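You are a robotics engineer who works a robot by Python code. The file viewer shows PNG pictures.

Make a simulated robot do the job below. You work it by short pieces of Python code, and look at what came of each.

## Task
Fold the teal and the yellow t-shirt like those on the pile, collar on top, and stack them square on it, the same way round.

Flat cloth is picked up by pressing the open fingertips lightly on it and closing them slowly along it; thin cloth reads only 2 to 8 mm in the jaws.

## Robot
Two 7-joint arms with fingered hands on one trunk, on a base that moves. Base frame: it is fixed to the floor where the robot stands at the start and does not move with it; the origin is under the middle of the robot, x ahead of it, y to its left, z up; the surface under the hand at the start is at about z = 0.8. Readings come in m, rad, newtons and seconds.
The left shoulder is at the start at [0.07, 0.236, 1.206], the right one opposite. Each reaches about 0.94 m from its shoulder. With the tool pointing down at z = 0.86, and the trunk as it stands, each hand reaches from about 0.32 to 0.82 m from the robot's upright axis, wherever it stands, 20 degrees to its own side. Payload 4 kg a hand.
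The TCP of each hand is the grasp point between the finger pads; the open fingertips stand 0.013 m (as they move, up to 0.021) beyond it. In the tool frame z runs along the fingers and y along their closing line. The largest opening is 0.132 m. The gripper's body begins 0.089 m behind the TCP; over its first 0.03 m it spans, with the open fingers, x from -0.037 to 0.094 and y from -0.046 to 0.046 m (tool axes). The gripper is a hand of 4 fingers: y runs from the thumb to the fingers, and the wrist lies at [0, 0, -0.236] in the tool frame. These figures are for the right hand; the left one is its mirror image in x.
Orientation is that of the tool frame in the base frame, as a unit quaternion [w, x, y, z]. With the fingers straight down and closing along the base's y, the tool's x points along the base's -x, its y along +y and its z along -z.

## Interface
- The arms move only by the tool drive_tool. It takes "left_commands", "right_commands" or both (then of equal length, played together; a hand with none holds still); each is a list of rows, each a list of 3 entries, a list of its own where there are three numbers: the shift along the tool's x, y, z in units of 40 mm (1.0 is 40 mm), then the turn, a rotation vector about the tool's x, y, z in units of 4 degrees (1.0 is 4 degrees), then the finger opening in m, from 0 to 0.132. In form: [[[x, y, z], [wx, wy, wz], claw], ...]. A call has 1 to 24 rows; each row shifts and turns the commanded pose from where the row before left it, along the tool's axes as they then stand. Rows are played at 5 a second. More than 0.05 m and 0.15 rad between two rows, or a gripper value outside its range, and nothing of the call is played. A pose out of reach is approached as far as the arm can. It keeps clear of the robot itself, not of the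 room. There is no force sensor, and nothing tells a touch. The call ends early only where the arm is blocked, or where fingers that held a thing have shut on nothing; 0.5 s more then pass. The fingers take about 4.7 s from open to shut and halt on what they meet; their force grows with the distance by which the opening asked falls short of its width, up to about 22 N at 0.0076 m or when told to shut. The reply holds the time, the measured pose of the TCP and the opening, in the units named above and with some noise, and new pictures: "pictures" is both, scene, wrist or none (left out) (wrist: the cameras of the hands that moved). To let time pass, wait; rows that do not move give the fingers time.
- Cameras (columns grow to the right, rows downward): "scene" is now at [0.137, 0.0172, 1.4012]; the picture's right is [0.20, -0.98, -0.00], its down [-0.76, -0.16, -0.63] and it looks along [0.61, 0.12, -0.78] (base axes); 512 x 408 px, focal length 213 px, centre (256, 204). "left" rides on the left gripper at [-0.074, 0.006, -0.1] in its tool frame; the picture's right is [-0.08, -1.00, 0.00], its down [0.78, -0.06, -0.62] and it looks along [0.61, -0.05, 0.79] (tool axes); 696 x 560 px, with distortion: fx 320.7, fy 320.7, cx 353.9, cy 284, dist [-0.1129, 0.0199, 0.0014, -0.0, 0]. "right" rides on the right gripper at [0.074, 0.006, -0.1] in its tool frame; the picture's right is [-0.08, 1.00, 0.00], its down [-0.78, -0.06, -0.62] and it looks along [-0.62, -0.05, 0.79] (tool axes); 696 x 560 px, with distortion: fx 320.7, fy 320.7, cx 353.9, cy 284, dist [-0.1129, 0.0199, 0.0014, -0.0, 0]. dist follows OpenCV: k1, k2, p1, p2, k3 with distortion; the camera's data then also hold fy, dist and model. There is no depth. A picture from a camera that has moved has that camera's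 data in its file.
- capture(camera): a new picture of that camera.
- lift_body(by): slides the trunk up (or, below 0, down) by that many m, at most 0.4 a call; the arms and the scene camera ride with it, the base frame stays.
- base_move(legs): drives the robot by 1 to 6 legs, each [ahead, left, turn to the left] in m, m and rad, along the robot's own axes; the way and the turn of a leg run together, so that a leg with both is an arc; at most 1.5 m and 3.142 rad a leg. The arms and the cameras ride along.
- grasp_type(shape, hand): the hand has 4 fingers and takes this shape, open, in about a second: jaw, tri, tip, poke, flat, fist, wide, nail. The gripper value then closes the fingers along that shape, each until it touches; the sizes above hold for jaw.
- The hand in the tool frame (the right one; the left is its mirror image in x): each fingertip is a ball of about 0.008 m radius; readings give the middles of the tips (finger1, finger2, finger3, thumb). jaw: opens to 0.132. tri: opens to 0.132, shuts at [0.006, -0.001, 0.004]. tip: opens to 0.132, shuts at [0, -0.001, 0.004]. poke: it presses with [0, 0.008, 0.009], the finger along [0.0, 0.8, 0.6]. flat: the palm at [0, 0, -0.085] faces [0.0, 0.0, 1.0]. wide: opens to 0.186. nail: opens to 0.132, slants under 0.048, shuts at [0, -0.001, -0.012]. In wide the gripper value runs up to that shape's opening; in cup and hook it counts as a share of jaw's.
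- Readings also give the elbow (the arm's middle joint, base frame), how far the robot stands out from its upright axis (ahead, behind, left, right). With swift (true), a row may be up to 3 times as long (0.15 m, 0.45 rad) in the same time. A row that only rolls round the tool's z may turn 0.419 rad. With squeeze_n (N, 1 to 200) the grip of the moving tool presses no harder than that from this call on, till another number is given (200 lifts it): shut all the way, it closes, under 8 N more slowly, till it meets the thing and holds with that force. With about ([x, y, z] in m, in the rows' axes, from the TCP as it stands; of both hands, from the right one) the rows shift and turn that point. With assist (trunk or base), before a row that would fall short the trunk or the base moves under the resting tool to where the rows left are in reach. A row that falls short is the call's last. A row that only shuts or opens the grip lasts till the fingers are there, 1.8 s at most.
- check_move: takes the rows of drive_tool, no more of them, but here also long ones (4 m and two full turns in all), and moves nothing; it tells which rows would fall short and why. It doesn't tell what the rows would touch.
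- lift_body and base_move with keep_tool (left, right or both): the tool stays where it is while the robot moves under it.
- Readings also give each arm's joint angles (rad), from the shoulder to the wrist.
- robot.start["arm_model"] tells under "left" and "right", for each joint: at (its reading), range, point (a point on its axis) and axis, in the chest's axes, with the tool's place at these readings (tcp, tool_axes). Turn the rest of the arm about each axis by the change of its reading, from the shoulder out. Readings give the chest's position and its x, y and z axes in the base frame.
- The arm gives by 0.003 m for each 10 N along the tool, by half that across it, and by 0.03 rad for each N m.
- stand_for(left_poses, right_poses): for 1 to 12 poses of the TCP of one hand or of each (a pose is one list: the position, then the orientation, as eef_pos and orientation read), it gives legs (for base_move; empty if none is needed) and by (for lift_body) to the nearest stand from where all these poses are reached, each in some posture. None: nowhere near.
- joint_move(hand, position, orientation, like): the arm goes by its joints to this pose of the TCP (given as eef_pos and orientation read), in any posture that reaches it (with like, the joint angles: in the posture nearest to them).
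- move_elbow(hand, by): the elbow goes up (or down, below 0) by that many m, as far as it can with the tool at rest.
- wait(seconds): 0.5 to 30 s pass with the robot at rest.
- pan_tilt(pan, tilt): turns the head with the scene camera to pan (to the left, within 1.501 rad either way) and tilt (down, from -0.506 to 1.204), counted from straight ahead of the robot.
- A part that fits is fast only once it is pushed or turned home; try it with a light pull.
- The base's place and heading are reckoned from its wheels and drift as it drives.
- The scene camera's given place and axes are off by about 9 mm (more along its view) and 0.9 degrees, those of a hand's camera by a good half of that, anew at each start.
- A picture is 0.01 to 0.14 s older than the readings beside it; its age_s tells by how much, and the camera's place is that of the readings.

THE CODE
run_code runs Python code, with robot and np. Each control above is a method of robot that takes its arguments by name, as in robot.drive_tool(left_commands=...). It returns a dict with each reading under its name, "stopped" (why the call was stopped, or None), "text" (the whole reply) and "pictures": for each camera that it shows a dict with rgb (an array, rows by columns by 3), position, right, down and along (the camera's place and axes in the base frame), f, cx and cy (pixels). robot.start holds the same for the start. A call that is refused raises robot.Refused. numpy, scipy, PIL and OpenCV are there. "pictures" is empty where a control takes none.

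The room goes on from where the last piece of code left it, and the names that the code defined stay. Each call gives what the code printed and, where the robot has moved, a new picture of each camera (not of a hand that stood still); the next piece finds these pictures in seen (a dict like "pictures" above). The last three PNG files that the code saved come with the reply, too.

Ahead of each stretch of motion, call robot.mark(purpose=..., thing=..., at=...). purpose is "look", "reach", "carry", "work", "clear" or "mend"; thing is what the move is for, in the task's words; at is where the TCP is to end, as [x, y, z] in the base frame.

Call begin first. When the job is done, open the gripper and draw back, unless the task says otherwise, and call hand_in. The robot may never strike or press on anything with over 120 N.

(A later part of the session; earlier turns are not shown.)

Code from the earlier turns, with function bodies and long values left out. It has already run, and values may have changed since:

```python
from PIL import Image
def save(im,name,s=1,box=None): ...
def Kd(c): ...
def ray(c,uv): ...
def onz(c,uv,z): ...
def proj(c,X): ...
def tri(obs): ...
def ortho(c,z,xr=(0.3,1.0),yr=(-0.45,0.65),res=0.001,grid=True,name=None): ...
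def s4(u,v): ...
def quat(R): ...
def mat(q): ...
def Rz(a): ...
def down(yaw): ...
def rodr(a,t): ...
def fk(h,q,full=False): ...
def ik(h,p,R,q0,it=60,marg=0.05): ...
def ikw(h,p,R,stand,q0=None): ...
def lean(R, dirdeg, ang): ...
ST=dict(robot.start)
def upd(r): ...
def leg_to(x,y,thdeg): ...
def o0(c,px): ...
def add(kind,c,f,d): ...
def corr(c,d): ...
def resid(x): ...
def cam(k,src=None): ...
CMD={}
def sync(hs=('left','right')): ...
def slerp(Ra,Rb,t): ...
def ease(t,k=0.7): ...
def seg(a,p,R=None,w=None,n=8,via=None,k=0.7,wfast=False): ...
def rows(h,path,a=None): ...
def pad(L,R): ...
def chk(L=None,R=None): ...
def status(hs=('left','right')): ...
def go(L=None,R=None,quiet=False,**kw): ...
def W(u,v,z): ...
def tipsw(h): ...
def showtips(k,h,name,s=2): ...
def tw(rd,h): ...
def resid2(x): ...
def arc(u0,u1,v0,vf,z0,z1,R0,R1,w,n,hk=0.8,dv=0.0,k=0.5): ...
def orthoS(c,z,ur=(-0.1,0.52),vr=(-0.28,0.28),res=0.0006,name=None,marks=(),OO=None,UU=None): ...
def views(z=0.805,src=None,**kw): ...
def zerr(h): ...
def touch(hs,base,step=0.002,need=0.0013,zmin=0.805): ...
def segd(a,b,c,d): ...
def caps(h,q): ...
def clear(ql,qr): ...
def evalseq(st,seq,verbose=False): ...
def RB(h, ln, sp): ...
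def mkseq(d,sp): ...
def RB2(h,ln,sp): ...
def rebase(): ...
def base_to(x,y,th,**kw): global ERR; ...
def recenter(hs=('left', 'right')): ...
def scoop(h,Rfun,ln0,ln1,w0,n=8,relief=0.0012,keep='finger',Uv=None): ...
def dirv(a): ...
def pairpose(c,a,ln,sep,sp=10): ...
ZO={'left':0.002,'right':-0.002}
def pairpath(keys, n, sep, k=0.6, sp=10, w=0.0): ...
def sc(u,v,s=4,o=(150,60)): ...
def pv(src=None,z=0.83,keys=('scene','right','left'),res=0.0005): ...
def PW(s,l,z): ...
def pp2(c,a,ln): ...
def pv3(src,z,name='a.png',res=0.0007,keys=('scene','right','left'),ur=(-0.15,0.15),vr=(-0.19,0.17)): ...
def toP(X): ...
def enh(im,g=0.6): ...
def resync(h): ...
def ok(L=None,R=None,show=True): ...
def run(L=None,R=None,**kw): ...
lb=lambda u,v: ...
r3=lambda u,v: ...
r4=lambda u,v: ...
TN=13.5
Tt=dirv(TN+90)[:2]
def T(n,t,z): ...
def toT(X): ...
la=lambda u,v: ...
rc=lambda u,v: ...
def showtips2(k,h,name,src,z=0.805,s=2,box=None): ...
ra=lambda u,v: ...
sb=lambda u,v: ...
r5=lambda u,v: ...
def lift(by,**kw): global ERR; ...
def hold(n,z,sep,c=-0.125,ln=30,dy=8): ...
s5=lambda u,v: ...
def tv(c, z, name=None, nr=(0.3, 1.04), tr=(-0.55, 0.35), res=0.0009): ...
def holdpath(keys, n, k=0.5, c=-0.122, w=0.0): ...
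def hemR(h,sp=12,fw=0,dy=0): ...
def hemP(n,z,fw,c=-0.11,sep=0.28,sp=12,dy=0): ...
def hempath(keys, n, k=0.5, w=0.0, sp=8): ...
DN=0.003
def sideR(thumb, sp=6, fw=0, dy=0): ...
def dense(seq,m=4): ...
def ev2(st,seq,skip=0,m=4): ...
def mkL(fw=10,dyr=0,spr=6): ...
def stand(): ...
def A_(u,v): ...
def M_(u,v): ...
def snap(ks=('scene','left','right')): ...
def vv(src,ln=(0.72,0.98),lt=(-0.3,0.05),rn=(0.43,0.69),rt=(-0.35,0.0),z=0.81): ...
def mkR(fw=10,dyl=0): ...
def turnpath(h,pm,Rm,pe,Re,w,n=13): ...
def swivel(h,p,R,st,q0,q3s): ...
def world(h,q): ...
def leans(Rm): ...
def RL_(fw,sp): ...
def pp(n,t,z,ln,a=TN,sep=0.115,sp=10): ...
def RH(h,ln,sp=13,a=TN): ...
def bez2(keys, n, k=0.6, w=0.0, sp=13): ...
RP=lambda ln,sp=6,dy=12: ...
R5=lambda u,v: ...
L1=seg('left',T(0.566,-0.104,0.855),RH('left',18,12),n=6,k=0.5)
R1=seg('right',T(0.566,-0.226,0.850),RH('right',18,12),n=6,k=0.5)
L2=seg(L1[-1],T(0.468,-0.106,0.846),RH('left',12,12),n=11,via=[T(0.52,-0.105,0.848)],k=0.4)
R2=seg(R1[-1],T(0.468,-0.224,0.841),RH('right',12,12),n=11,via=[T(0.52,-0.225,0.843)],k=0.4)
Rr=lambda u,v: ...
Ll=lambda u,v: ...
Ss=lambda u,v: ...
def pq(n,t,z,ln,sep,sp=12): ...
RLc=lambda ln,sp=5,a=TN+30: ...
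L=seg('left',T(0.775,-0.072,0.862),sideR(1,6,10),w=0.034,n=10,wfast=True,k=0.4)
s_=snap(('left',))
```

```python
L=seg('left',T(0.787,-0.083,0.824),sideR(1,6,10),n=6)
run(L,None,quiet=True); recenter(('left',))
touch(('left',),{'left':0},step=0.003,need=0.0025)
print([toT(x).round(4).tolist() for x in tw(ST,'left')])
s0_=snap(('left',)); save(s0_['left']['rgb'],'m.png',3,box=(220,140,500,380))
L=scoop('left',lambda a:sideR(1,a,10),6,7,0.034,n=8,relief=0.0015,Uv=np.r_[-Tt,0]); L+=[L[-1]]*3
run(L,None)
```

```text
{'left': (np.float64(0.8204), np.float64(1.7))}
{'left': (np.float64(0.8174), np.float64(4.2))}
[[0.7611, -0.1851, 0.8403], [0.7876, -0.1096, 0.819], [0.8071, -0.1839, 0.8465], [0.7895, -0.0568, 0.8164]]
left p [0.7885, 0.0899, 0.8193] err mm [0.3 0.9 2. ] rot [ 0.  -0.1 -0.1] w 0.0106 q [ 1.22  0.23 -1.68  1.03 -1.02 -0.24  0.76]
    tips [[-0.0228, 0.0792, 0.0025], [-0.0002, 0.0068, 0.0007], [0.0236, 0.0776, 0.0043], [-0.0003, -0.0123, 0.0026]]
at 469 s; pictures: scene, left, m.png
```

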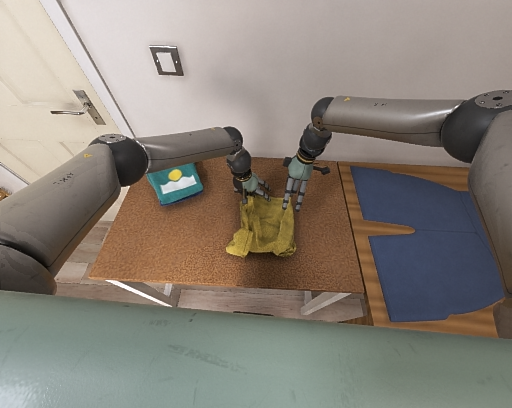

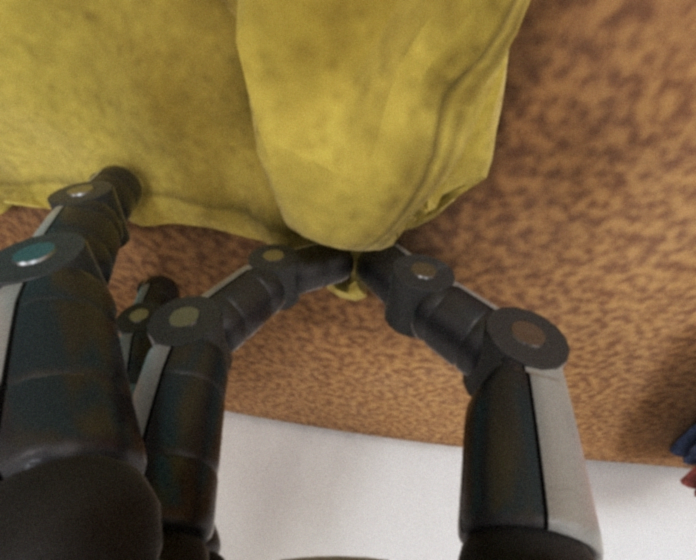

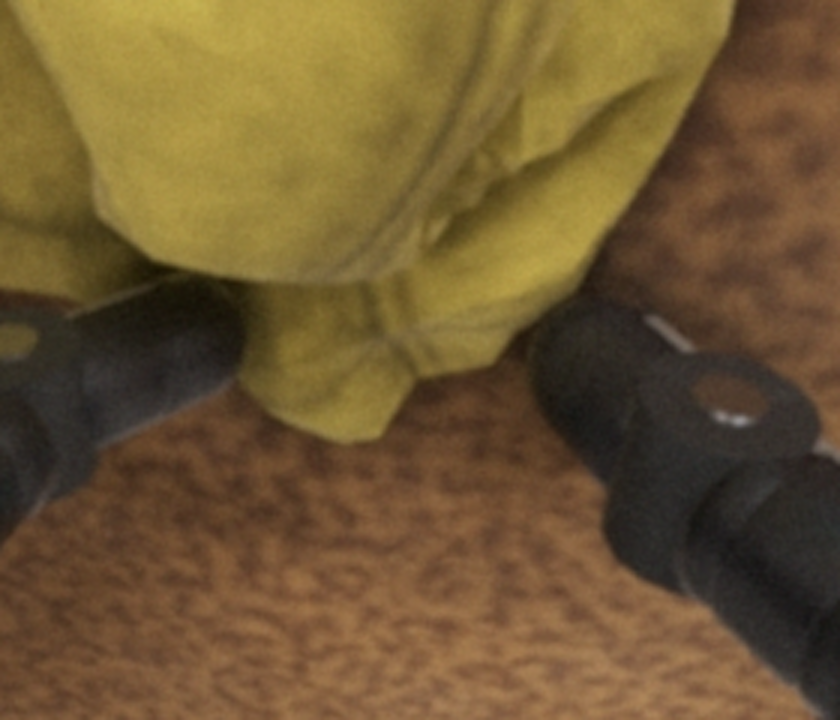

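```python
L=seg('left',T(0.735,0.030,0.868),sideR(1,8,4),n=14,via=[T(0.80,-0.085,0.875),T(0.77,-0.02,0.878)])
run(L,None)
s_=snap(); v12=s_; vv(s_,ln=(0.60,0.88),lt=(-0.25,0.13),rn=(0.60,0.88),rt=(-0.36,0.02),z=0.812)
```

```text
left p [0.7082, 0.2017, 0.8688] err mm [0.5 0.9 0.8] rot [-0.2 -0.1  0. ] w 0.0076 q [ 1.28  0.62 -1.62  1.43 -1.16 -0.16  0.78]
    tips [[-0.0227, 0.0785, 0.0029], [0.0002, 0.0056, 0.0028], [0.0232, 0.077, 0.0037], [-0.0002, -0.0122, 0.0028]]
at 473 s; pictures: scene, left, b.png, a.png
```

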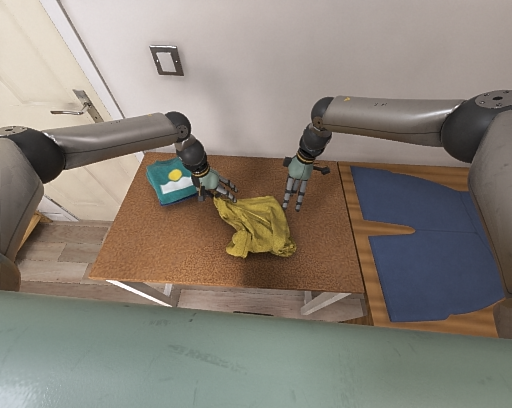

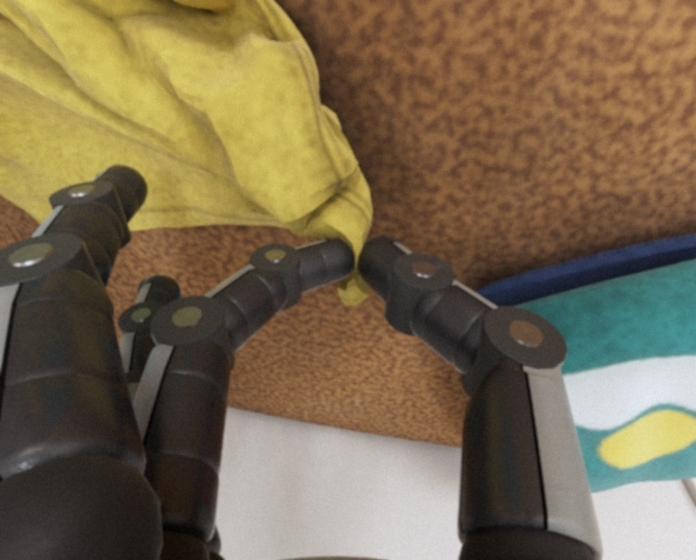

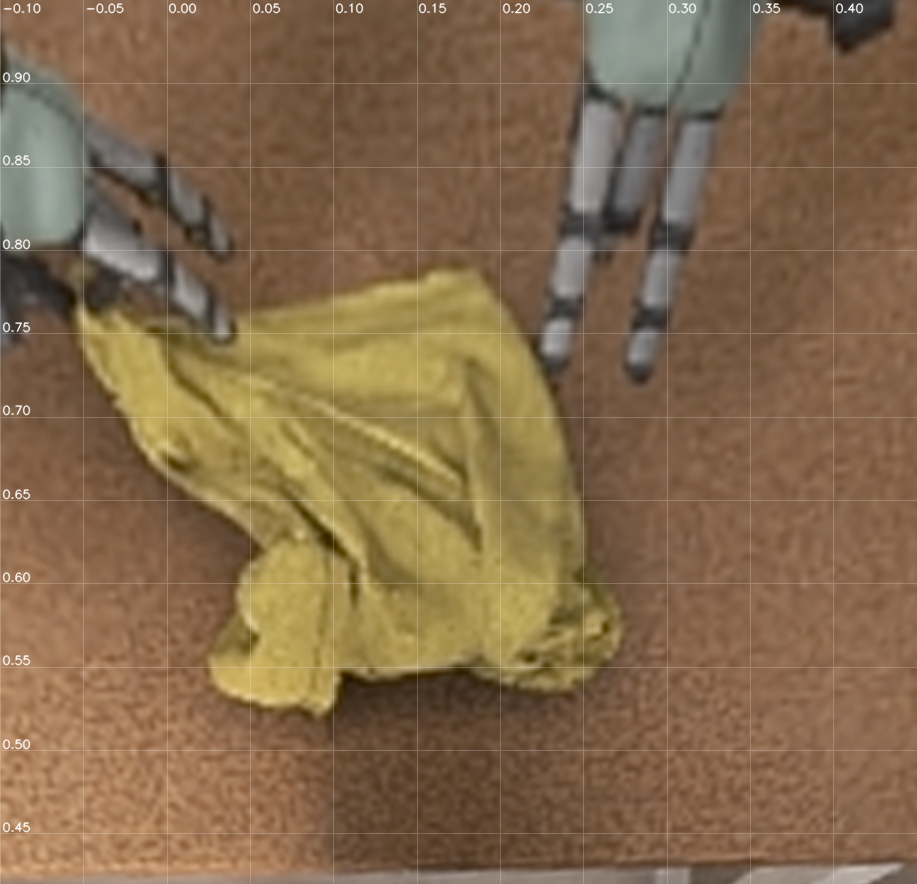

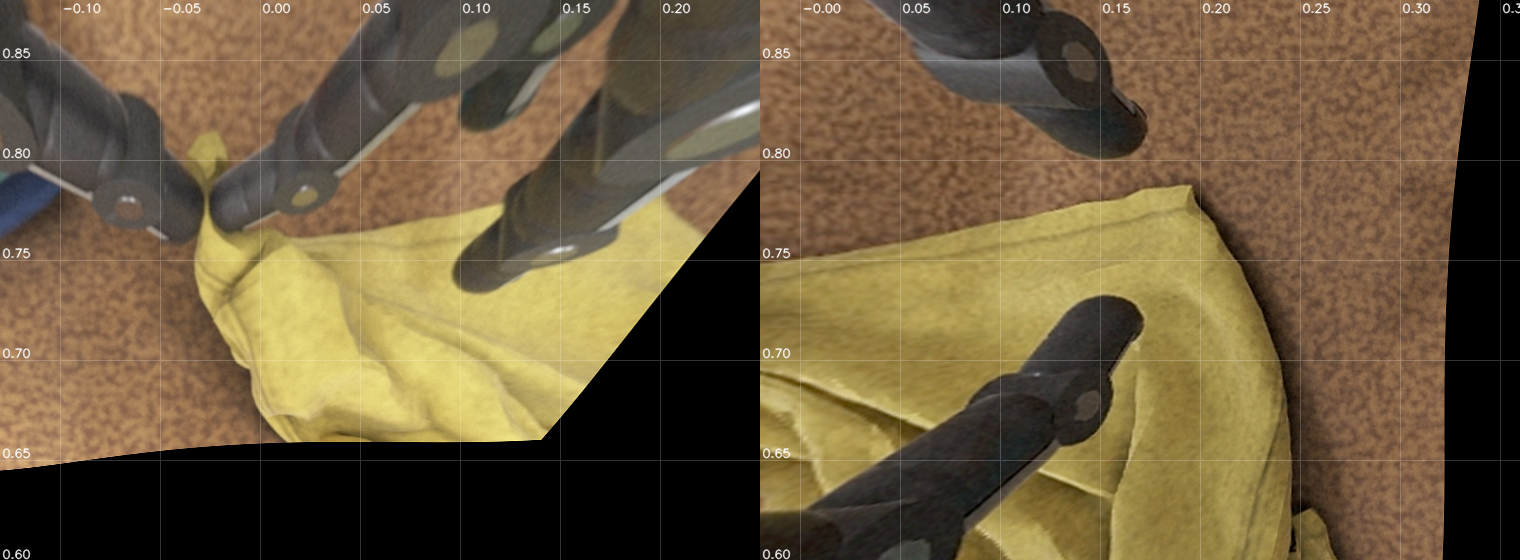

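```python
robot.mark(purpose="mend",thing="yellow t-shirt right hem corner",at=T(0.762,-0.196,0.815).tolist())
R=seg('right',T(0.762,-0.198,0.85),sideR(-1,6,8,15),w=0.032,n=13,via=[T(0.765,-0.215,0.90)],k=0.3)
R+=seg(R[-1],T(0.761,-0.198,0.821),n=4,k=0.5)
run(None,R,quiet=True); recenter(('right',))
touch(('right',),{'right':0},step=0.003,need=0.0025)
print([toT(x).round(4).tolist() for x in tw(ST,'right')])
```

```text
{'right': (np.float64(0.8182), np.float64(-0.7))}
{'right': (np.float64(0.8152), np.float64(0.3))}
{'right': (np.float64(0.8122), np.float64(2.2))}
{'right': (np.float64(0.8092), np.float64(5.2))}
[[0.712, -0.1094, 0.8244], [0.7572, -0.1756, 0.8111], [0.7546, -0.0957, 0.8353], [0.7694, -0.2215, 0.8095]]
at 479 s; pictures: scene, right
```

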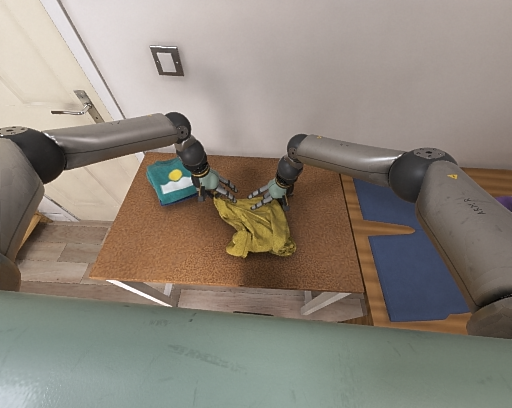

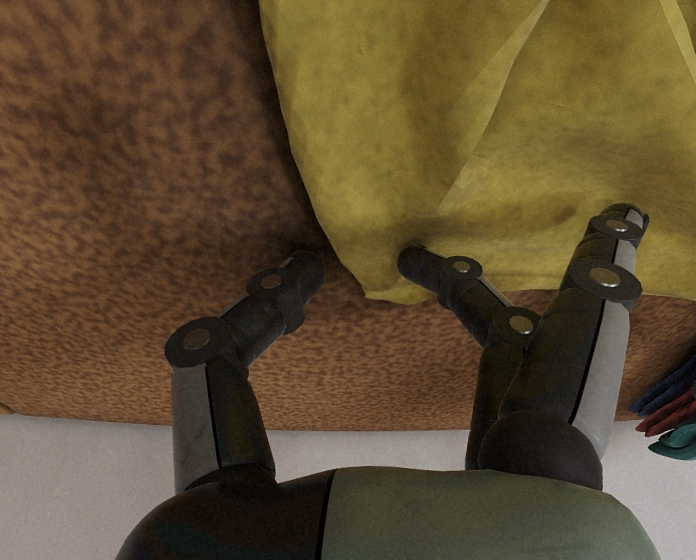

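```python
p0=CMD['right'][0].copy(); dv=dirv(TN+105)
R=seg('right',p0+dv*0.009+[0,0,0.001],n=5,via=[p0+[0,0,0.016],p0+dv*0.009+[0,0,0.016]],k=0.3)
run(None,R)
R=scoop('right',lambda a:sideR(-1,a,8,15),6,7,0.032,n=8,relief=0.0015,Uv=dv); R+=[R[-1]]*3
run(None,R)
```

```text
right p [0.7827, -0.0068, 0.8147] err mm [ 1.  -1.1  4.5] rot [-0.3 -0.3 -0. ] w 0.0308 q [ 1.26  0.2  -1.79  1.09 -1.01 -0.19  0.57]
    tips [[0.0229, 0.0992, -0.0085], [-0.0006, 0.0225, 0.0047], [-0.023, 0.1013, -0.0118], [0.0008, -0.0248, 0.0041]]
right p [0.7774, 0.0024, 0.8133] err mm [ 1.8 -3.1  2.5] rot [-0.4 -0.1 -0.2] w 0.0118 q [ 1.25  0.19 -1.78  1.09 -1.01 -0.19  0.58]
    tips [[0.0228, 0.0809, 0.0031], [0.0, 0.0043, 0.0008], [-0.0231, 0.0783, 0.004], [-0.0002, -0.0129, 0.0021]]
at 483 s; pictures: scene, right
```

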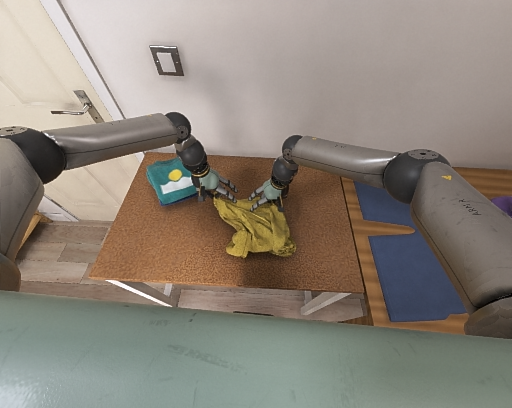

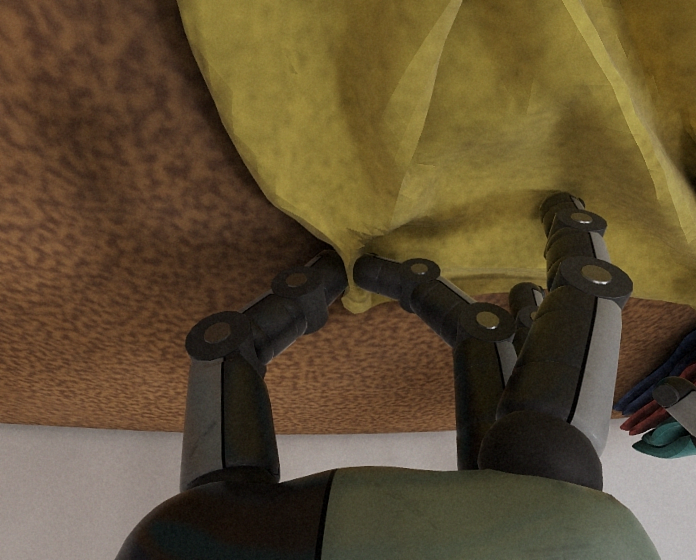

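```python
import inspect
status()
```

```text
left p [0.7075, 0.2015, 0.8684] err mm [-0.2  0.7  0.4] rot [-0.2 -0.1  0. ] w 0.0076 q [ 1.27  0.62 -1.62  1.42 -1.16 -0.16  0.77]
    tips [[-0.0227, 0.0785, 0.0029], [0.0002, 0.0056, 0.0028], [0.0232, 0.077, 0.0037], [-0.0002, -0.0122, 0.0028]]
right p [0.7774, 0.0024, 0.8133] err mm [ 1.8 -3.1  2.5] rot [-0.4 -0.1 -0.2] w 0.0118 q [ 1.25  0.19 -1.78  1.09 -1.01 -0.19  0.58]
    tips [[0.0228, 0.0809, 0.0031], [0.0, 0.0043, 0.0008], [-0.0231, 0.0783, 0.004], [-0.0002, -0.0129, 0.0021]]
at 483 s; pictures: none, as the robot has not moved
```

```python
S=snap()
vv(S,ln=(0.62,0.9),lt=(-0.15,0.15),rn=(0.62,0.9),rt=(-0.35,-0.05))
Image.fromarray(S['scene']['rgb']).resize((1024,816),Image.LANCZOS).save('c.png')
print(DN, ZO, stand())
for h in CMD: print(h,toT(CMD[h][0]))
```

```text
0.003 {'left': 0.002, 'right': -0.002} (0.1843, -0.0949, np.float64(11.86022635920804), 1.3465)
left [0.735 0.03  0.868]
right [ 0.755 -0.176  0.811]
at 486 s; pictures: b.png, a.png, c.png
```

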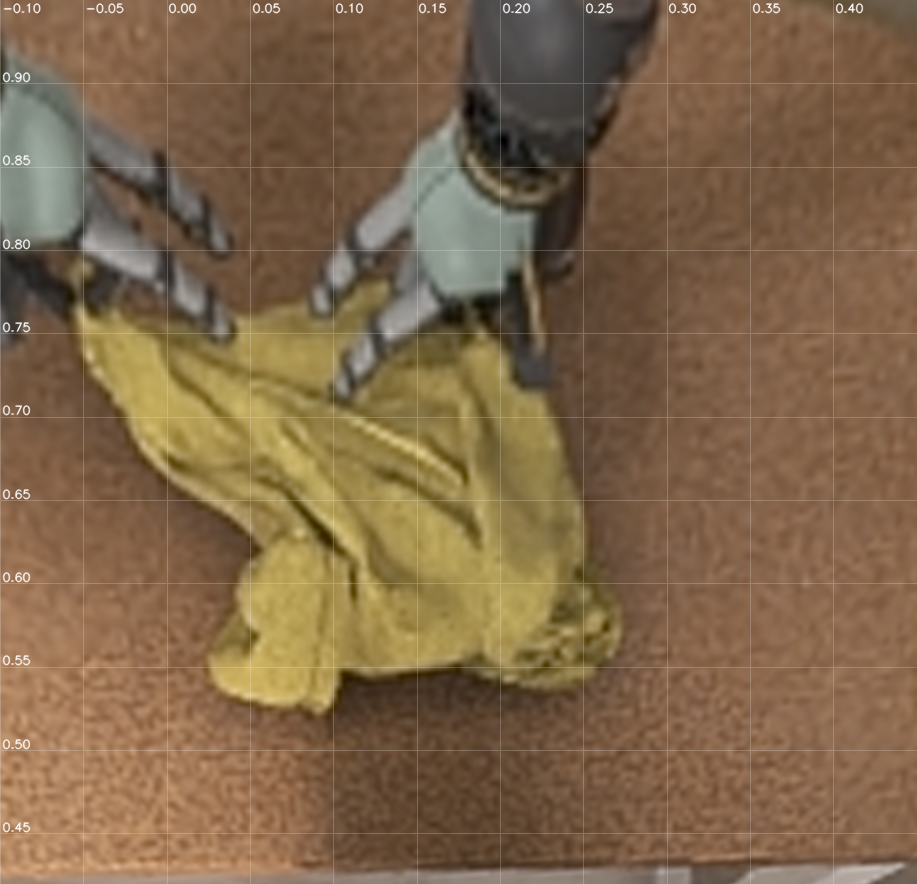

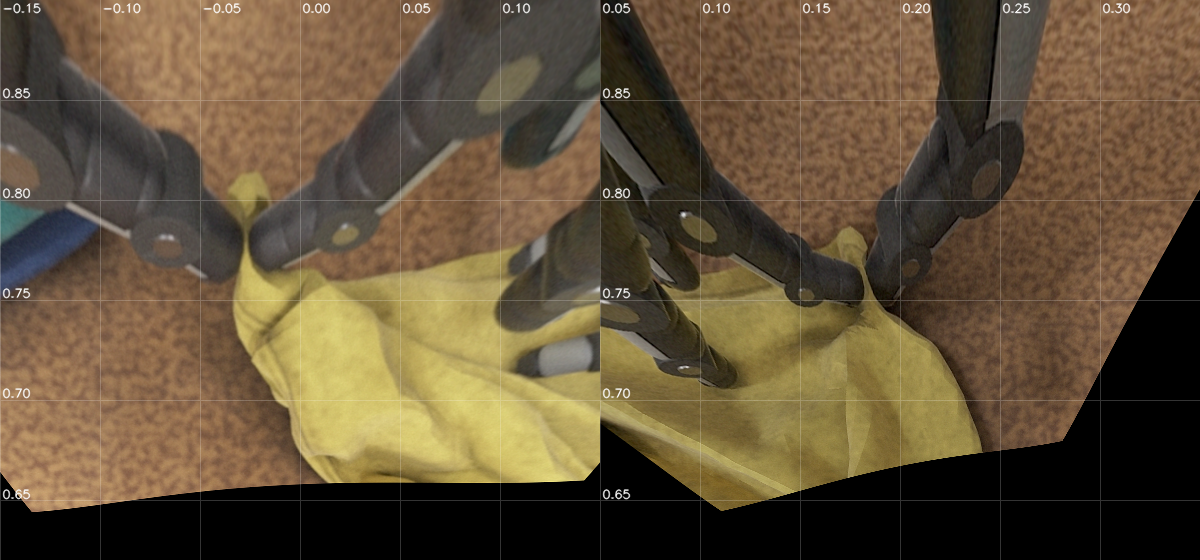

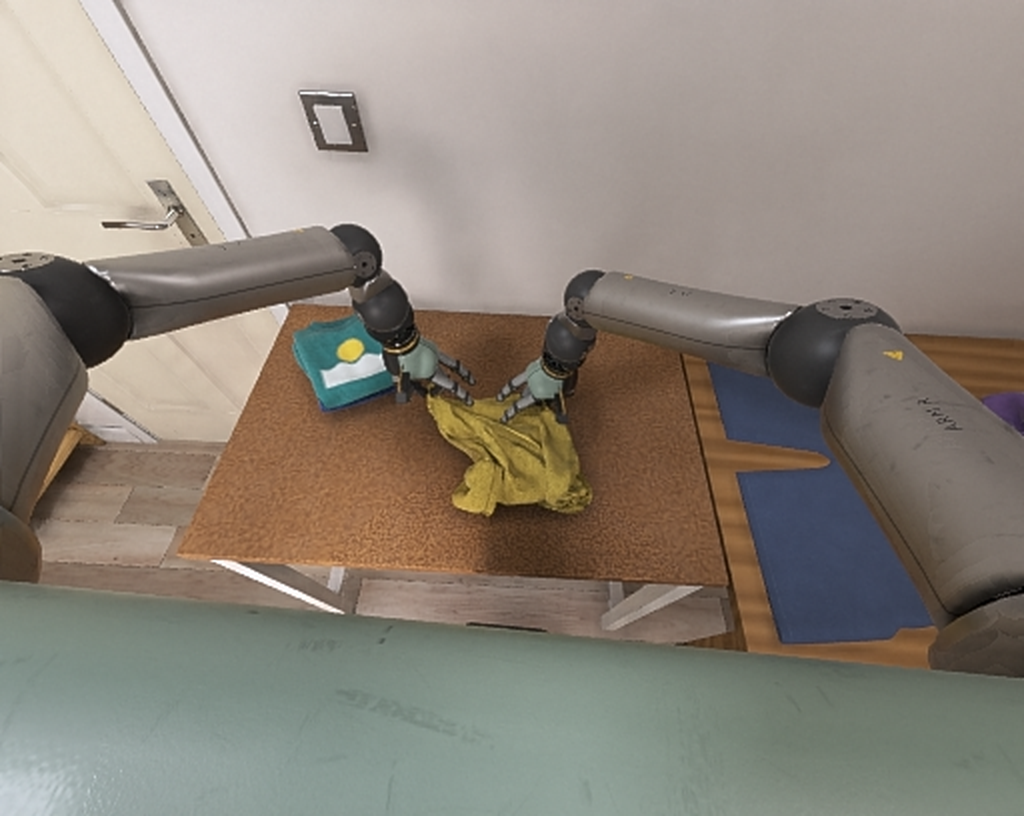

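```python
def toHem(n,z,c,sep,fw,sp=8):
    L_,R_=hempath([[n,z,c,sep,fw],[n,z,c,sep,fw]],1,sp=sp); return L_[0],R_[0]
a,b=toHem(0.53,1.22,-0.15,0.21,40)
a1,b1=toHem(0.70,1.0,-0.10,0.21,15)
Lp=seg('left',a[0],a[1],0.0,n=16,via=[a1[0]]); Rp=seg('right',b[0],b[1],0.0,n=16,via=[b1[0]])
print(evalseq(stand(),[(l[:2],r[:2]) for l,r in zip(Lp,Rp)],verbose=True))
print(ok(Lp,Rp))
print([round(np.linalg.norm(l[0]-r[0]),3) for l,r in zip(Lp,Rp)])
```

```text
[ 1.27  0.63 -1.62  1.45 -1.15 -0.17  0.79] [ 1.25  0.2  -1.77  1.13 -1.   -0.2   0.6 ] (0, 0, 148)
[ 1.28  0.66 -1.61  1.52 -1.16 -0.2   0.82] [ 1.27  0.25 -1.76  1.22 -1.01 -0.25  0.64] (0, 0, 148)
[ 1.3   0.69 -1.6   1.6  -1.17 -0.24  0.87] [ 1.29  0.3  -1.74  1.34 -1.03 -0.3   0.7 ] (0, 0, 148)
[ 1.31  0.72 -1.59  1.7  -1.18 -0.28  0.92] [ 1.32  0.36 -1.72  1.47 -1.06 -0.35  0.78] (0, 0, 148)
[ 1.34  0.75 -1.57  1.81 -1.21 -0.33  0.99] [ 1.35  0.41 -1.7   1.61 -1.1  -0.4   0.86] (0, 0, 148)
[ 1.36  0.78 -1.56  1.92 -1.24 -0.37  1.07] [ 1.38  0.47 -1.67  1.75 -1.15 -0.45  0.96] (0, 0, 148)
[ 1.4   0.8  -1.54  2.04 -1.29 -0.41  1.17] [ 1.42  0.52 -1.65  1.89 -1.21 -0.48  1.08] (0, 0, 149)
[ 1.45  0.81 -1.52  2.17 -1.35 -0.44  1.3 ] [ 1.47  0.55 -1.62  2.03 -1.29 -0.51  1.21] (0, 0, 149)
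[ 1.53  0.8  -1.53  2.29 -1.42 -0.44  1.44] [ 1.53  0.58 -1.6   2.17 -1.37 -0.51  1.36] (0, 0, 149)
[ 1.7   0.77 -1.64  2.41 -1.42 -0.41  1.62] [ 1.64  0.59 -1.62  2.3  -1.42 -0.48  1.53] (0, 0, 149)
[ 1.86  0.71 -1.69  2.46 -1.42 -0.34  1.75] [ 1.81  0.59 -1.68  2.43 -1.42 -0.43  1.7 ] (13, 0, 145)
[ 1.99  0.63 -1.7   2.46 -1.42 -0.23  1.83] [ 1.93  0.57 -1.68  2.46 -1.42 -0.32  1.78] (36, 19, 128)
[ 2.11  0.55 -1.69  2.46 -1.42 -0.11  1.91] [ 2.04  0.55 -1.67  2.46 -1.42 -0.2   1.83] (53, 41, 109)
[ 2.21  0.49 -1.67  2.46 -1.42 -0.01  1.98] [ 2.13  0.54 -1.64  2.46 -1.42 -0.08  1.86] (65, 57, 92)
[ 2.29  0.44 -1.64  2.46 -1.42  0.08  2.04] [ 2.21  0.53 -1.62  2.46 -1.42  0.01  1.89] (72, 69, 79)
[ 2.35  0.42 -1.61  2.46 -1.42  0.14  2.07] [ 2.27  0.53 -1.61  2.46 -1.42  0.07  1.91] (76, 76, 72)
[(0, 0, 148), (0, 0, 148), (0, 0, 148), (0, 0, 148), (0, 0, 148), (0, 0, 148), (0, 0, 149), (0, 0, 149), (0, 0, 149), (0, 0, 149), (13, 0, 145), (36, 19, 128), (53, 41, 109), (65, 57, 92), (72, 69, 79), (76, 76, 72)]
['left hand would fall short: row 12, 13, 14, 15, 16 (row 12: joint 4, 5 at its end (1 is at the shoulder); short by 0.037 m and 0.052 rad; the last pose is in reach with the trunk moved by -0.15 m; with assist the robot looks for a place from which the rows are in reach)', 'right hand would fall short: row 12, 13, 14, 15, 16 (row 12: joint 4, 5 at its end (1 is at the shoulder); short by 0.013 m and 0.017 rad; the last pose is in reach with the trunk moved by -0.2 m; with assist the robot looks for a place from which the rows are in reach)']
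False
[np.float64(0.214), np.float64(0.213), np.float64(0.212), np.float64(0.212), np.float64(0.211), np.float64(0.21), np.float64(0.21), np.float64(0.21), np.float64(0.21), np.float64(0.21), np.float64(0.21), np.float64(0.21), np.float64(0.21), np.float64(0.21), np.float64(0.21), np.float64(0.21)]
at 489 s; pictures: scene
```

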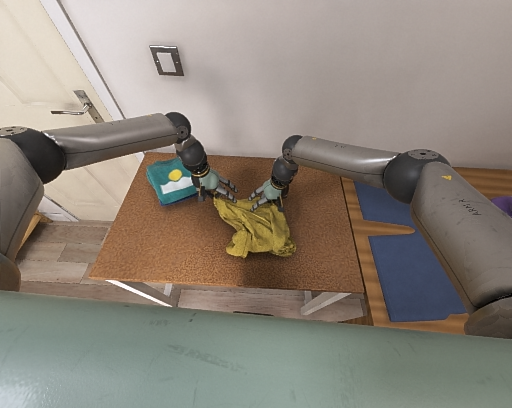

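```python
for nn,fw in ((0.62,40),(0.64,40),(0.62,50),(0.60,50)):
    a,b=toHem(nn,1.22,-0.14,0.21,fw)
    a1,b1=toHem(0.70,1.0,-0.10,0.21,15)
    Lp=seg('left',a[0],a[1],0.0,n=16,via=[a1[0]]); Rp=seg('right',b[0],b[1],0.0,n=16,via=[b1[0]])
    print(nn,fw,evalseq(stand(),[(l[:2],r[:2]) for l,r in zip(Lp,Rp)])[-5:], ok(Lp,Rp))
```

```text
['left hand would fall short: row 15, 16 (row 15: joint 4, 5 at its end (1 is at the shoulder); short by 0.01 m and 0.017 rad; the last pose is in reach with the trunk moved by -0.05 m; with assist the robot looks for a place from which the rows are in reach)']
0.62 40 [(0, 0, 149), (2, 0, 148), (11, 0, 144), (17, 4, 141), (20, 8, 138)] False
0.64 40 [(0, 0, 149), (0, 0, 149), (0, 0, 148), (3, 0, 147), (5, 0, 146)] True
['left hand would fall short: row 13, 14, 15, 16 (row 13: joint 4, 5 at its end (1 is at the shoulder); short by 0.024 m and 0.052 rad; the last pose is in reach with the trunk moved by -0.15 m; with assist the robot looks for a place from which the rows are in reach)', 'right hand would fall short: row 14, 15, 16 (row 14: joint 4, 5 at its end (1 is at the shoulder); short by 0.016 m and 0.035 rad; the last pose is in reach with the trunk moved by -0.1 m; with assist the robot looks for a place from which the rows are in reach)']
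0.62 50 [(11, 0, 146), (25, 6, 137), (36, 20, 127), (43, 29, 118), (47, 35, 113)] False
['left hand would fall short: row 12, 13, 14, 15, 16 (row 12: joint 4, 5 at its end (1 is at the shoulder); short by 0.015 m and 0.035 rad; the last pose is in reach with the trunk moved by -0.15 m; with assist the robot looks for a place from which the rows are in reach)', 'right hand would fall short: row 13, 14, 15, 16 (row 13: joint 4, 5 at its end (1 is at the shoulder); short by 0.011 m and 0.017 rad; the last pose is in reach with the trunk moved by -0.15 m; with assist the robot looks for a place from which the rows are in reach)']
0.6 50 [(22, 0, 142), (38, 19, 127), (49, 33, 113), (57, 44, 103), (62, 50, 96)] False
at 490 s; pictures: scene
```

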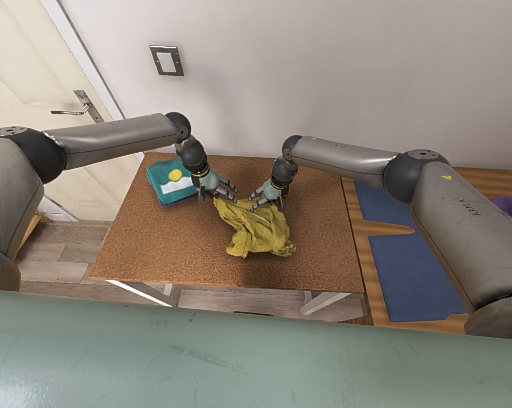

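```python
a,b=toHem(0.63,1.215,-0.14,0.21,22)
a1,b1=toHem(0.71,1.0,-0.10,0.21,10)
Lp=seg('left',a[0],a[1],0.0,n=18,via=[a1[0]]); Rp=seg('right',b[0],b[1],0.0,n=18,via=[b1[0]])
print(evalseq(stand(),[(l[:2],r[:2]) for l,r in zip(Lp,Rp)])[-5:])
if ok(Lp,Rp):
    robot.mark(purpose='mend',thing='yellow t-shirt',at=a[0].tolist())
    r=run(Lp,Rp); status()
    S=snap(); Image.fromarray(S['scene']['rgb']).resize((1024,816),Image.LANCZOS).save('c.png')
```

```text
[(0, 0, 148), (0, 0, 148), (0, 0, 148), (0, 0, 148), (0, 0, 148)]
left p [0.6172, 0.1132, 1.218] err mm [-0.6  0.9  0. ] rot [ 0.1  0.3 -0.2] w 0.0072 q [ 2.3   0.68 -1.81  2.29 -1.24  0.18  1.64]
    tips [[-0.0227, 0.0785, 0.0029], [0.0002, 0.0056, 0.0028], [0.0232, 0.077, 0.0037], [-0.0002, -0.0122, 0.0028]]
right p [0.6734, -0.092, 1.2118] err mm [ 0.7 -1.5 -0.2] rot [-0.1  0.2  0.2] w 0.0091 q [ 2.26  0.65 -1.8   2.25 -1.23  0.16  1.58]
    tips [[0.0226, 0.0783, 0.003], [0.0001, 0.0038, 0.0023], [-0.0231, 0.0783, 0.004], [0.0001, -0.0124, 0.0028]]
left p [0.6172, 0.1132, 1.218] err mm [-0.6  0.9  0. ] rot [ 0.1  0.3 -0.2] w 0.0072 q [ 2.3   0.68 -1.81  2.29 -1.24  0.18  1.64]
    tips [[-0.0227, 0.0785, 0.0029], [0.0002, 0.0056, 0.0028], [0.0232, 0.077, 0.0037], [-0.0002, -0.0122, 0.0028]]
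right p [0.6734, -0.092, 1.2118] err mm [ 0.7 -1.5 -0.2] rot [-0.1  0.2  0.2] w 0.0091 q [ 2.26  0.65 -1.8   2.25 -1.23  0.16  1.58]
    tips [[0.0226, 0.0783, 0.003], [0.0001, 0.0038, 0.0023], [-0.0231, 0.0783, 0.004], [0.0001, -0.0124, 0.0028]]
at 494 s; pictures: scene, right, left, c.png
```

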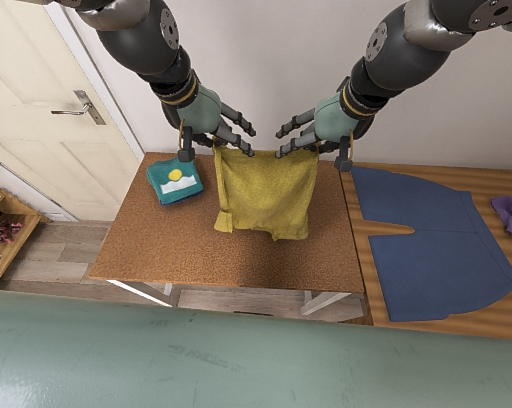

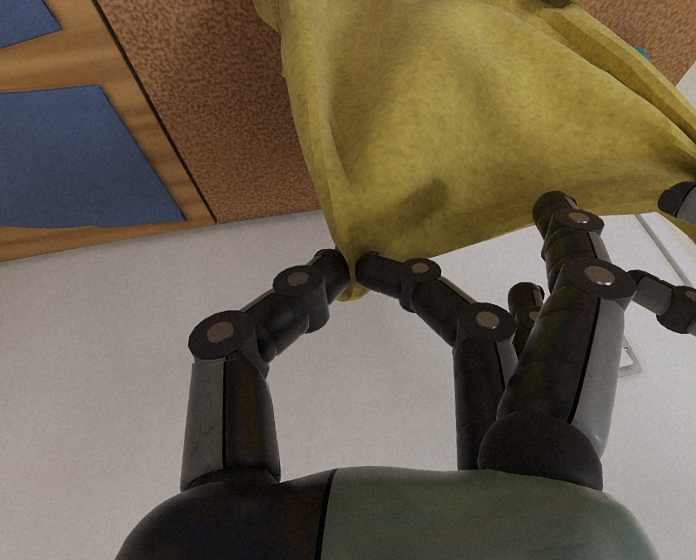

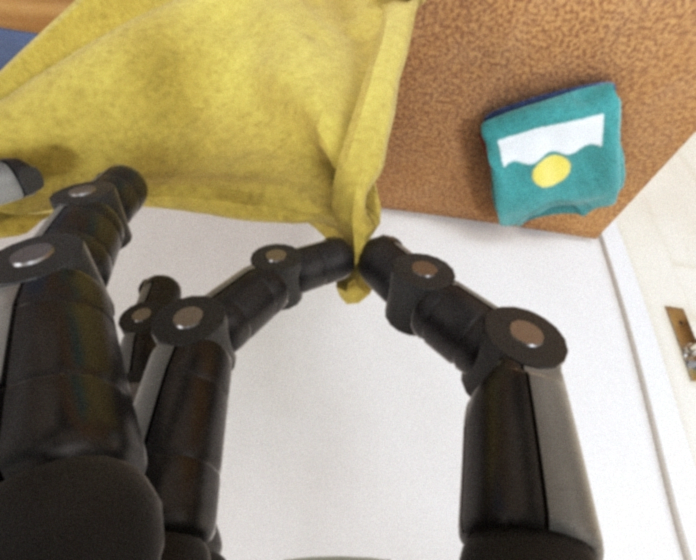

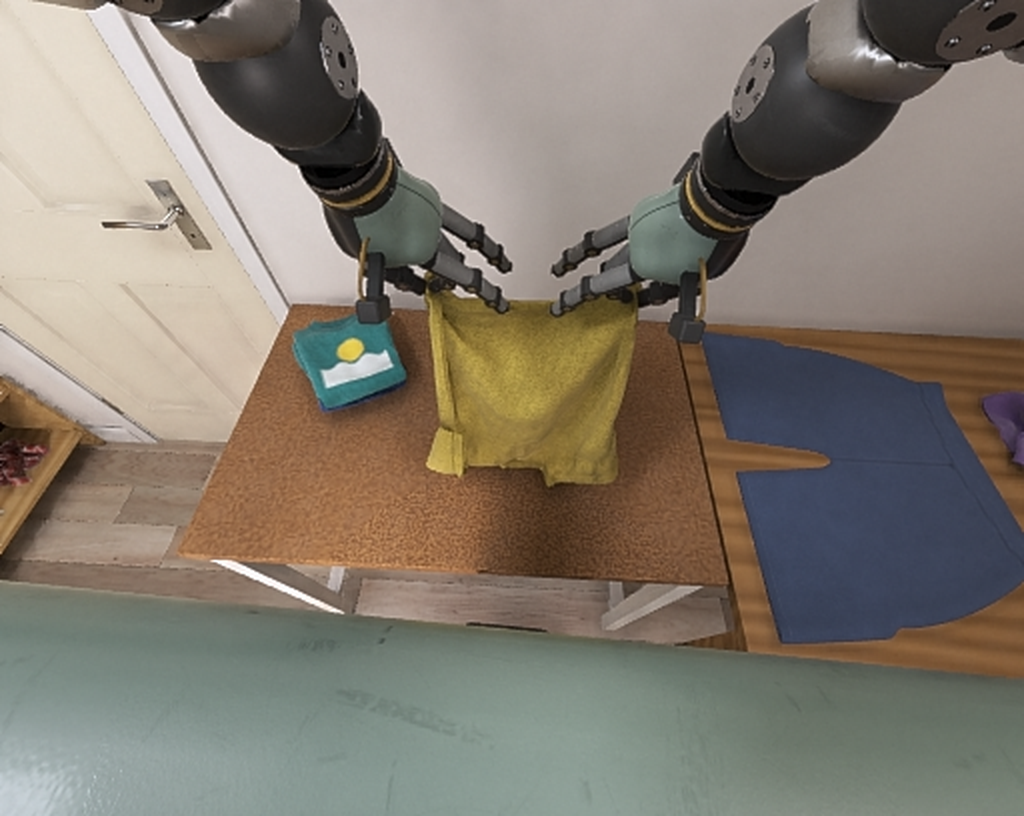

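```python
im=Image.fromarray(S['scene']['rgb']).crop((190,125,350,260)).resize((1120,945),Image.BICUBIC); im.save('c.png')
Image.fromarray(np.hstack([np.rot90(S['left']['rgb'],2),np.rot90(S['right']['rgb'],2)])).save('a.png')
```

```text
at 494 s; pictures: c.png, a.png
```

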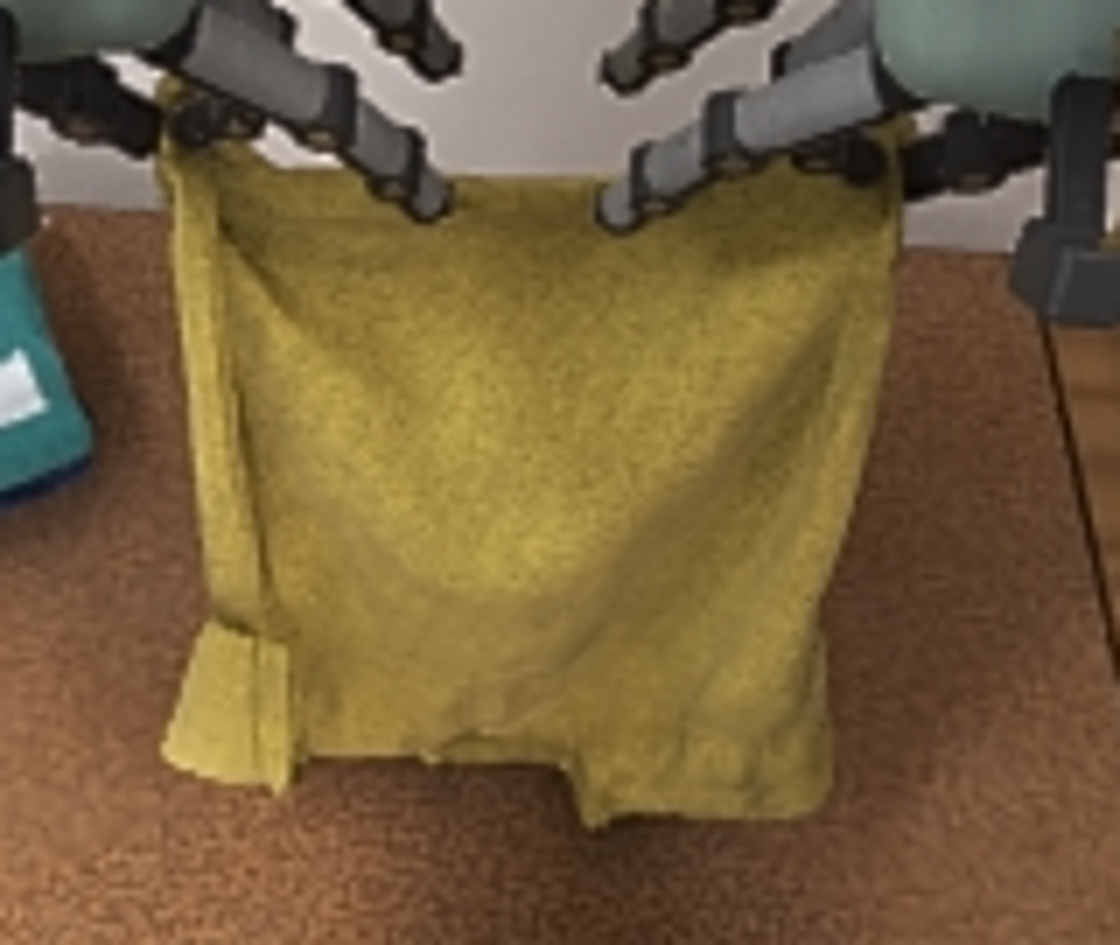

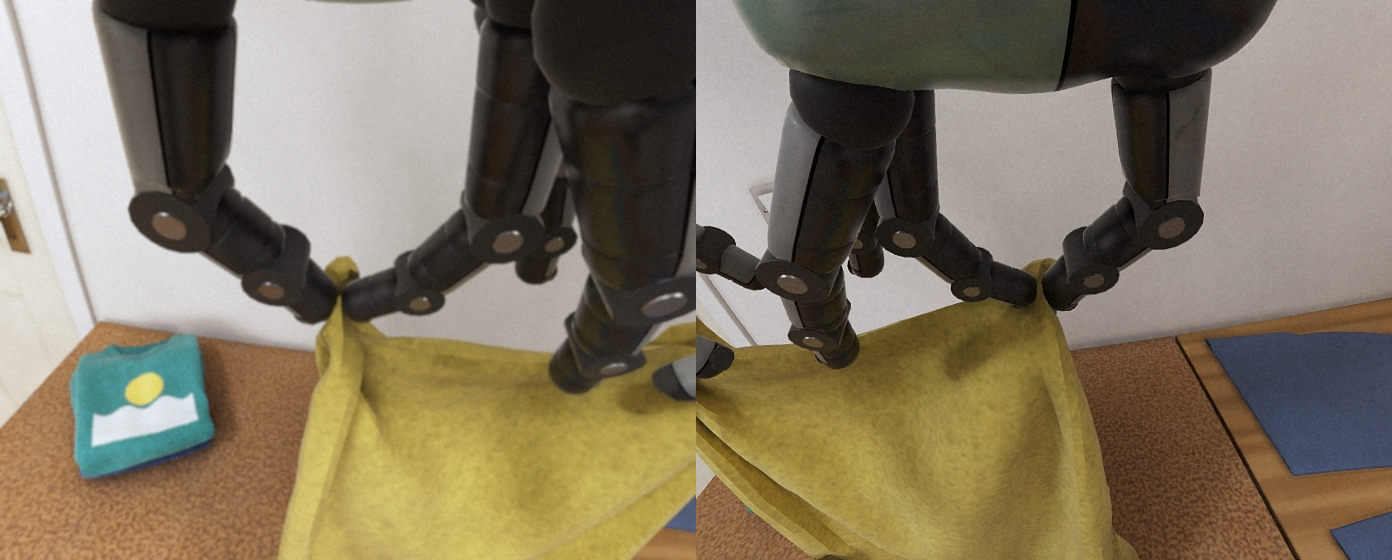

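```python
c=cam('scene',S)
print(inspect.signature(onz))
for u,v in ((165,755),(425,760),(595,825),(830,800)):
    print(toT(onz(c,190+u/7,125+v/7,0.81)))
L1,R1=hempath([[0.63,1.215,-0.14,0.21,22],[0.78,1.24,-0.165,0.21,25],[0.87,1.22,-0.17,0.21,28]],9,k=0.6)
L2,R2=hempath([[0.87,1.22,-0.17,0.21,28],[0.80,1.02,-0.17,0.21,15],[0.62,0.87,-0.17,0.21,5],[0.50,0.84,-0.17,0.21,0]],20,k=0.6)
print(evalseq(stand(),[(l[:2],r[:2]) for l,r in zip(L1+L2,R1+R2)],verbose=True))
print(ok(L1,R1))
```

```text
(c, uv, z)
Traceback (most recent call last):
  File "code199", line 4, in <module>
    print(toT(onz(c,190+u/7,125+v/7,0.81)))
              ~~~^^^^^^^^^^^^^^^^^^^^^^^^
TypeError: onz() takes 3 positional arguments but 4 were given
at 494 s; pictures: none, as the robot has not moved
```

```python
for u,v in ((165,755),(425,760),(595,825),(830,800)):
    print(toT(onz(c,(190+u/7,125+v/7),0.81)))
L1,R1=hempath([[0.63,1.215,-0.14,0.21,22],[0.78,1.24,-0.165,0.21,25],[0.87,1.22,-0.17,0.21,28]],9,k=0.6)
L2,R2=hempath([[0.87,1.22,-0.17,0.21,28],[0.80,1.02,-0.17,0.21,15],[0.62,0.87,-0.17,0.21,5],[0.50,0.84,-0.17,0.21,0]],20,k=0.6)
print(evalseq(stand(),[(l[:2],r[:2]) for l,r in zip(L1+L2,R1+R2)],verbose=True))
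print(ok(L1,R1))
```

```text
[0.607 0.026 0.81 ]
[ 0.613 -0.11   0.81 ]
[ 0.583 -0.199  0.81 ]
[ 0.606 -0.321  0.81 ]
[ 2.28  0.66 -1.83  2.22 -1.24  0.16  1.59] [ 2.24  0.63 -1.82  2.17 -1.22  0.15  1.52] (0, 0, 148)
[ 2.26  0.63 -1.85  2.13 -1.23  0.15  1.52] [ 2.22  0.62 -1.84  2.08 -1.21  0.14  1.43] (0, 0, 148)
[ 2.24  0.59 -1.87  2.01 -1.21  0.15  1.44] [ 2.2   0.6  -1.87  1.97 -1.2   0.14  1.34] (0, 0, 148)
[ 2.21  0.55 -1.9   1.88 -1.19  0.14  1.36] [ 2.18  0.58 -1.89  1.85 -1.17  0.14  1.25] (0, 0, 148)
[ 2.19  0.5  -1.92  1.75 -1.16  0.14  1.29] [ 2.16  0.54 -1.92  1.72 -1.15  0.14  1.16] (0, 0, 148)
[ 2.16  0.45 -1.94  1.64 -1.14  0.14  1.22] [ 2.13  0.5  -1.94  1.61 -1.12  0.15  1.09] (0, 0, 148)
[ 2.14  0.41 -1.96  1.54 -1.11  0.15  1.17] [ 2.11  0.47 -1.96  1.51 -1.09  0.16  1.04] (0, 0, 148)
[ 2.12  0.38 -1.97  1.47 -1.09  0.15  1.13] [ 2.09  0.44 -1.97  1.44 -1.07  0.17  1.  ] (0, 0, 148)
[ 2.1   0.36 -1.98  1.42 -1.07  0.16  1.11] [ 2.07  0.42 -1.98  1.39 -1.05  0.17  0.97] (0, 0, 148)
[ 2.08  0.37 -1.98  1.44 -1.07  0.15  1.12] [ 2.06  0.43 -1.98  1.41 -1.05  0.17  0.98] (0, 0, 148)
[ 2.06  0.38 -1.99  1.47 -1.06  0.14  1.13] [ 2.03  0.44 -1.99  1.43 -1.04  0.15  1.  ] (0, 0, 148)
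[ 2.03  0.39 -1.99  1.5  -1.05  0.12  1.15] [ 2.01  0.45 -1.99  1.47 -1.03  0.14  1.01] (0, 0, 148)
[ 2.    0.4  -2.    1.54 -1.04  0.1   1.17] [ 1.98  0.46 -2.    1.51 -1.02  0.12  1.03] (0, 0, 148)
[ 1.97  0.41 -2.01  1.58 -1.03  0.08  1.2 ] [ 1.94  0.48 -2.01  1.55 -1.01  0.09  1.05] (0, 0, 148)
[ 1.93  0.43 -2.02  1.62 -1.01  0.05  1.22] [ 1.91  0.49 -2.02  1.59 -1.    0.07  1.07] (0, 0, 148)
[ 1.89  0.44 -2.03  1.67 -1.    0.02  1.25] [ 1.87  0.51 -2.03  1.64 -0.98  0.04  1.1 ] (0, 0, 148)
[ 1.85  0.45 -2.04  1.72 -0.98 -0.01  1.28] [ 1.83  0.52 -2.05  1.69 -0.97  0.01  1.12] (0, 0, 148)
[ 1.8   0.46 -2.06  1.76 -0.97 -0.05  1.31] [ 1.79  0.54 -2.06  1.74 -0.95 -0.03  1.14] (0, 0, 148)
[ 1.76  0.46 -2.07  1.81 -0.95 -0.08  1.33] [ 1.74  0.55 -2.08  1.78 -0.93 -0.06  1.17] (0, 0, 148)
[ 1.72  0.47 -2.09  1.85 -0.93 -0.12  1.36] [ 1.7   0.56 -2.1   1.83 -0.92 -0.1   1.19] (0, 0, 148)
[ 1.68  0.47 -2.11  1.89 -0.92 -0.16  1.38] [ 1.67  0.57 -2.12  1.87 -0.9  -0.13  1.21] (0, 0, 148)
[ 1.64  0.47 -2.12  1.92 -0.9  -0.2   1.41] [ 1.63  0.58 -2.13  1.91 -0.88 -0.17  1.22] (0, 0, 148)
[ 1.6   0.47 -2.14  1.96 -0.89 -0.23  1.43] [ 1.6   0.58 -2.15  1.94 -0.87 -0.21  1.24] (0, 0, 148)
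[ 1.57  0.47 -2.15  1.99 -0.88 -0.27  1.45] [ 1.57  0.59 -2.17  1.97 -0.86 -0.24  1.25] (0, 0, 148)
[ 1.54  0.46 -2.16  2.01 -0.87 -0.3   1.47] [ 1.54  0.59 -2.18  2.   -0.85 -0.27  1.26] (0, 0, 148)
[ 1.52  0.46 -2.17  2.03 -0.87 -0.32  1.48] [ 1.52  0.6  -2.19  2.03 -0.84 -0.3   1.28] (0, 0, 148)
[ 1.5   0.46 -2.18  2.06 -0.86 -0.34  1.5 ] [ 1.5   0.6  -2.2   2.05 -0.84 -0.32  1.29] (0, 0, 148)
[ 1.49  0.45 -2.19  2.07 -0.86 -0.36  1.51] [ 1.49  0.6  -2.21  2.07 -0.83 -0.34  1.29] (0, 0, 148)
[ 1.48  0.45 -2.19  2.08 -0.86 -0.38  1.52] [ 1.48  0.6  -2.21  2.08 -0.83 -0.35  1.3 ] (0, 0, 148)
[(0, 0, 148), (0, 0, 148), (0, 0, 148), (0, 0, 148), (0, 0, 148), (0, 0, 148), (0, 0, 148), (0, 0, 148), (0, 0, 148), (0, 0, 148), (0, 0, 148), (0, 0, 148), (0, 0, 148), (0, 0, 148), (0, 0, 148), (0, 0, 148), (0, 0, 148), (0, 0, 148), (0, 0, 148), (0, 0, 148), (0, 0, 148), (0, 0, 148), (0, 0, 148), (0, 0, 148), (0, 0, 148), (0, 0, 148), (0, 0, 148), (0, 0, 148), (0, 0, 148)]
True
at 496 s; pictures: scene
```

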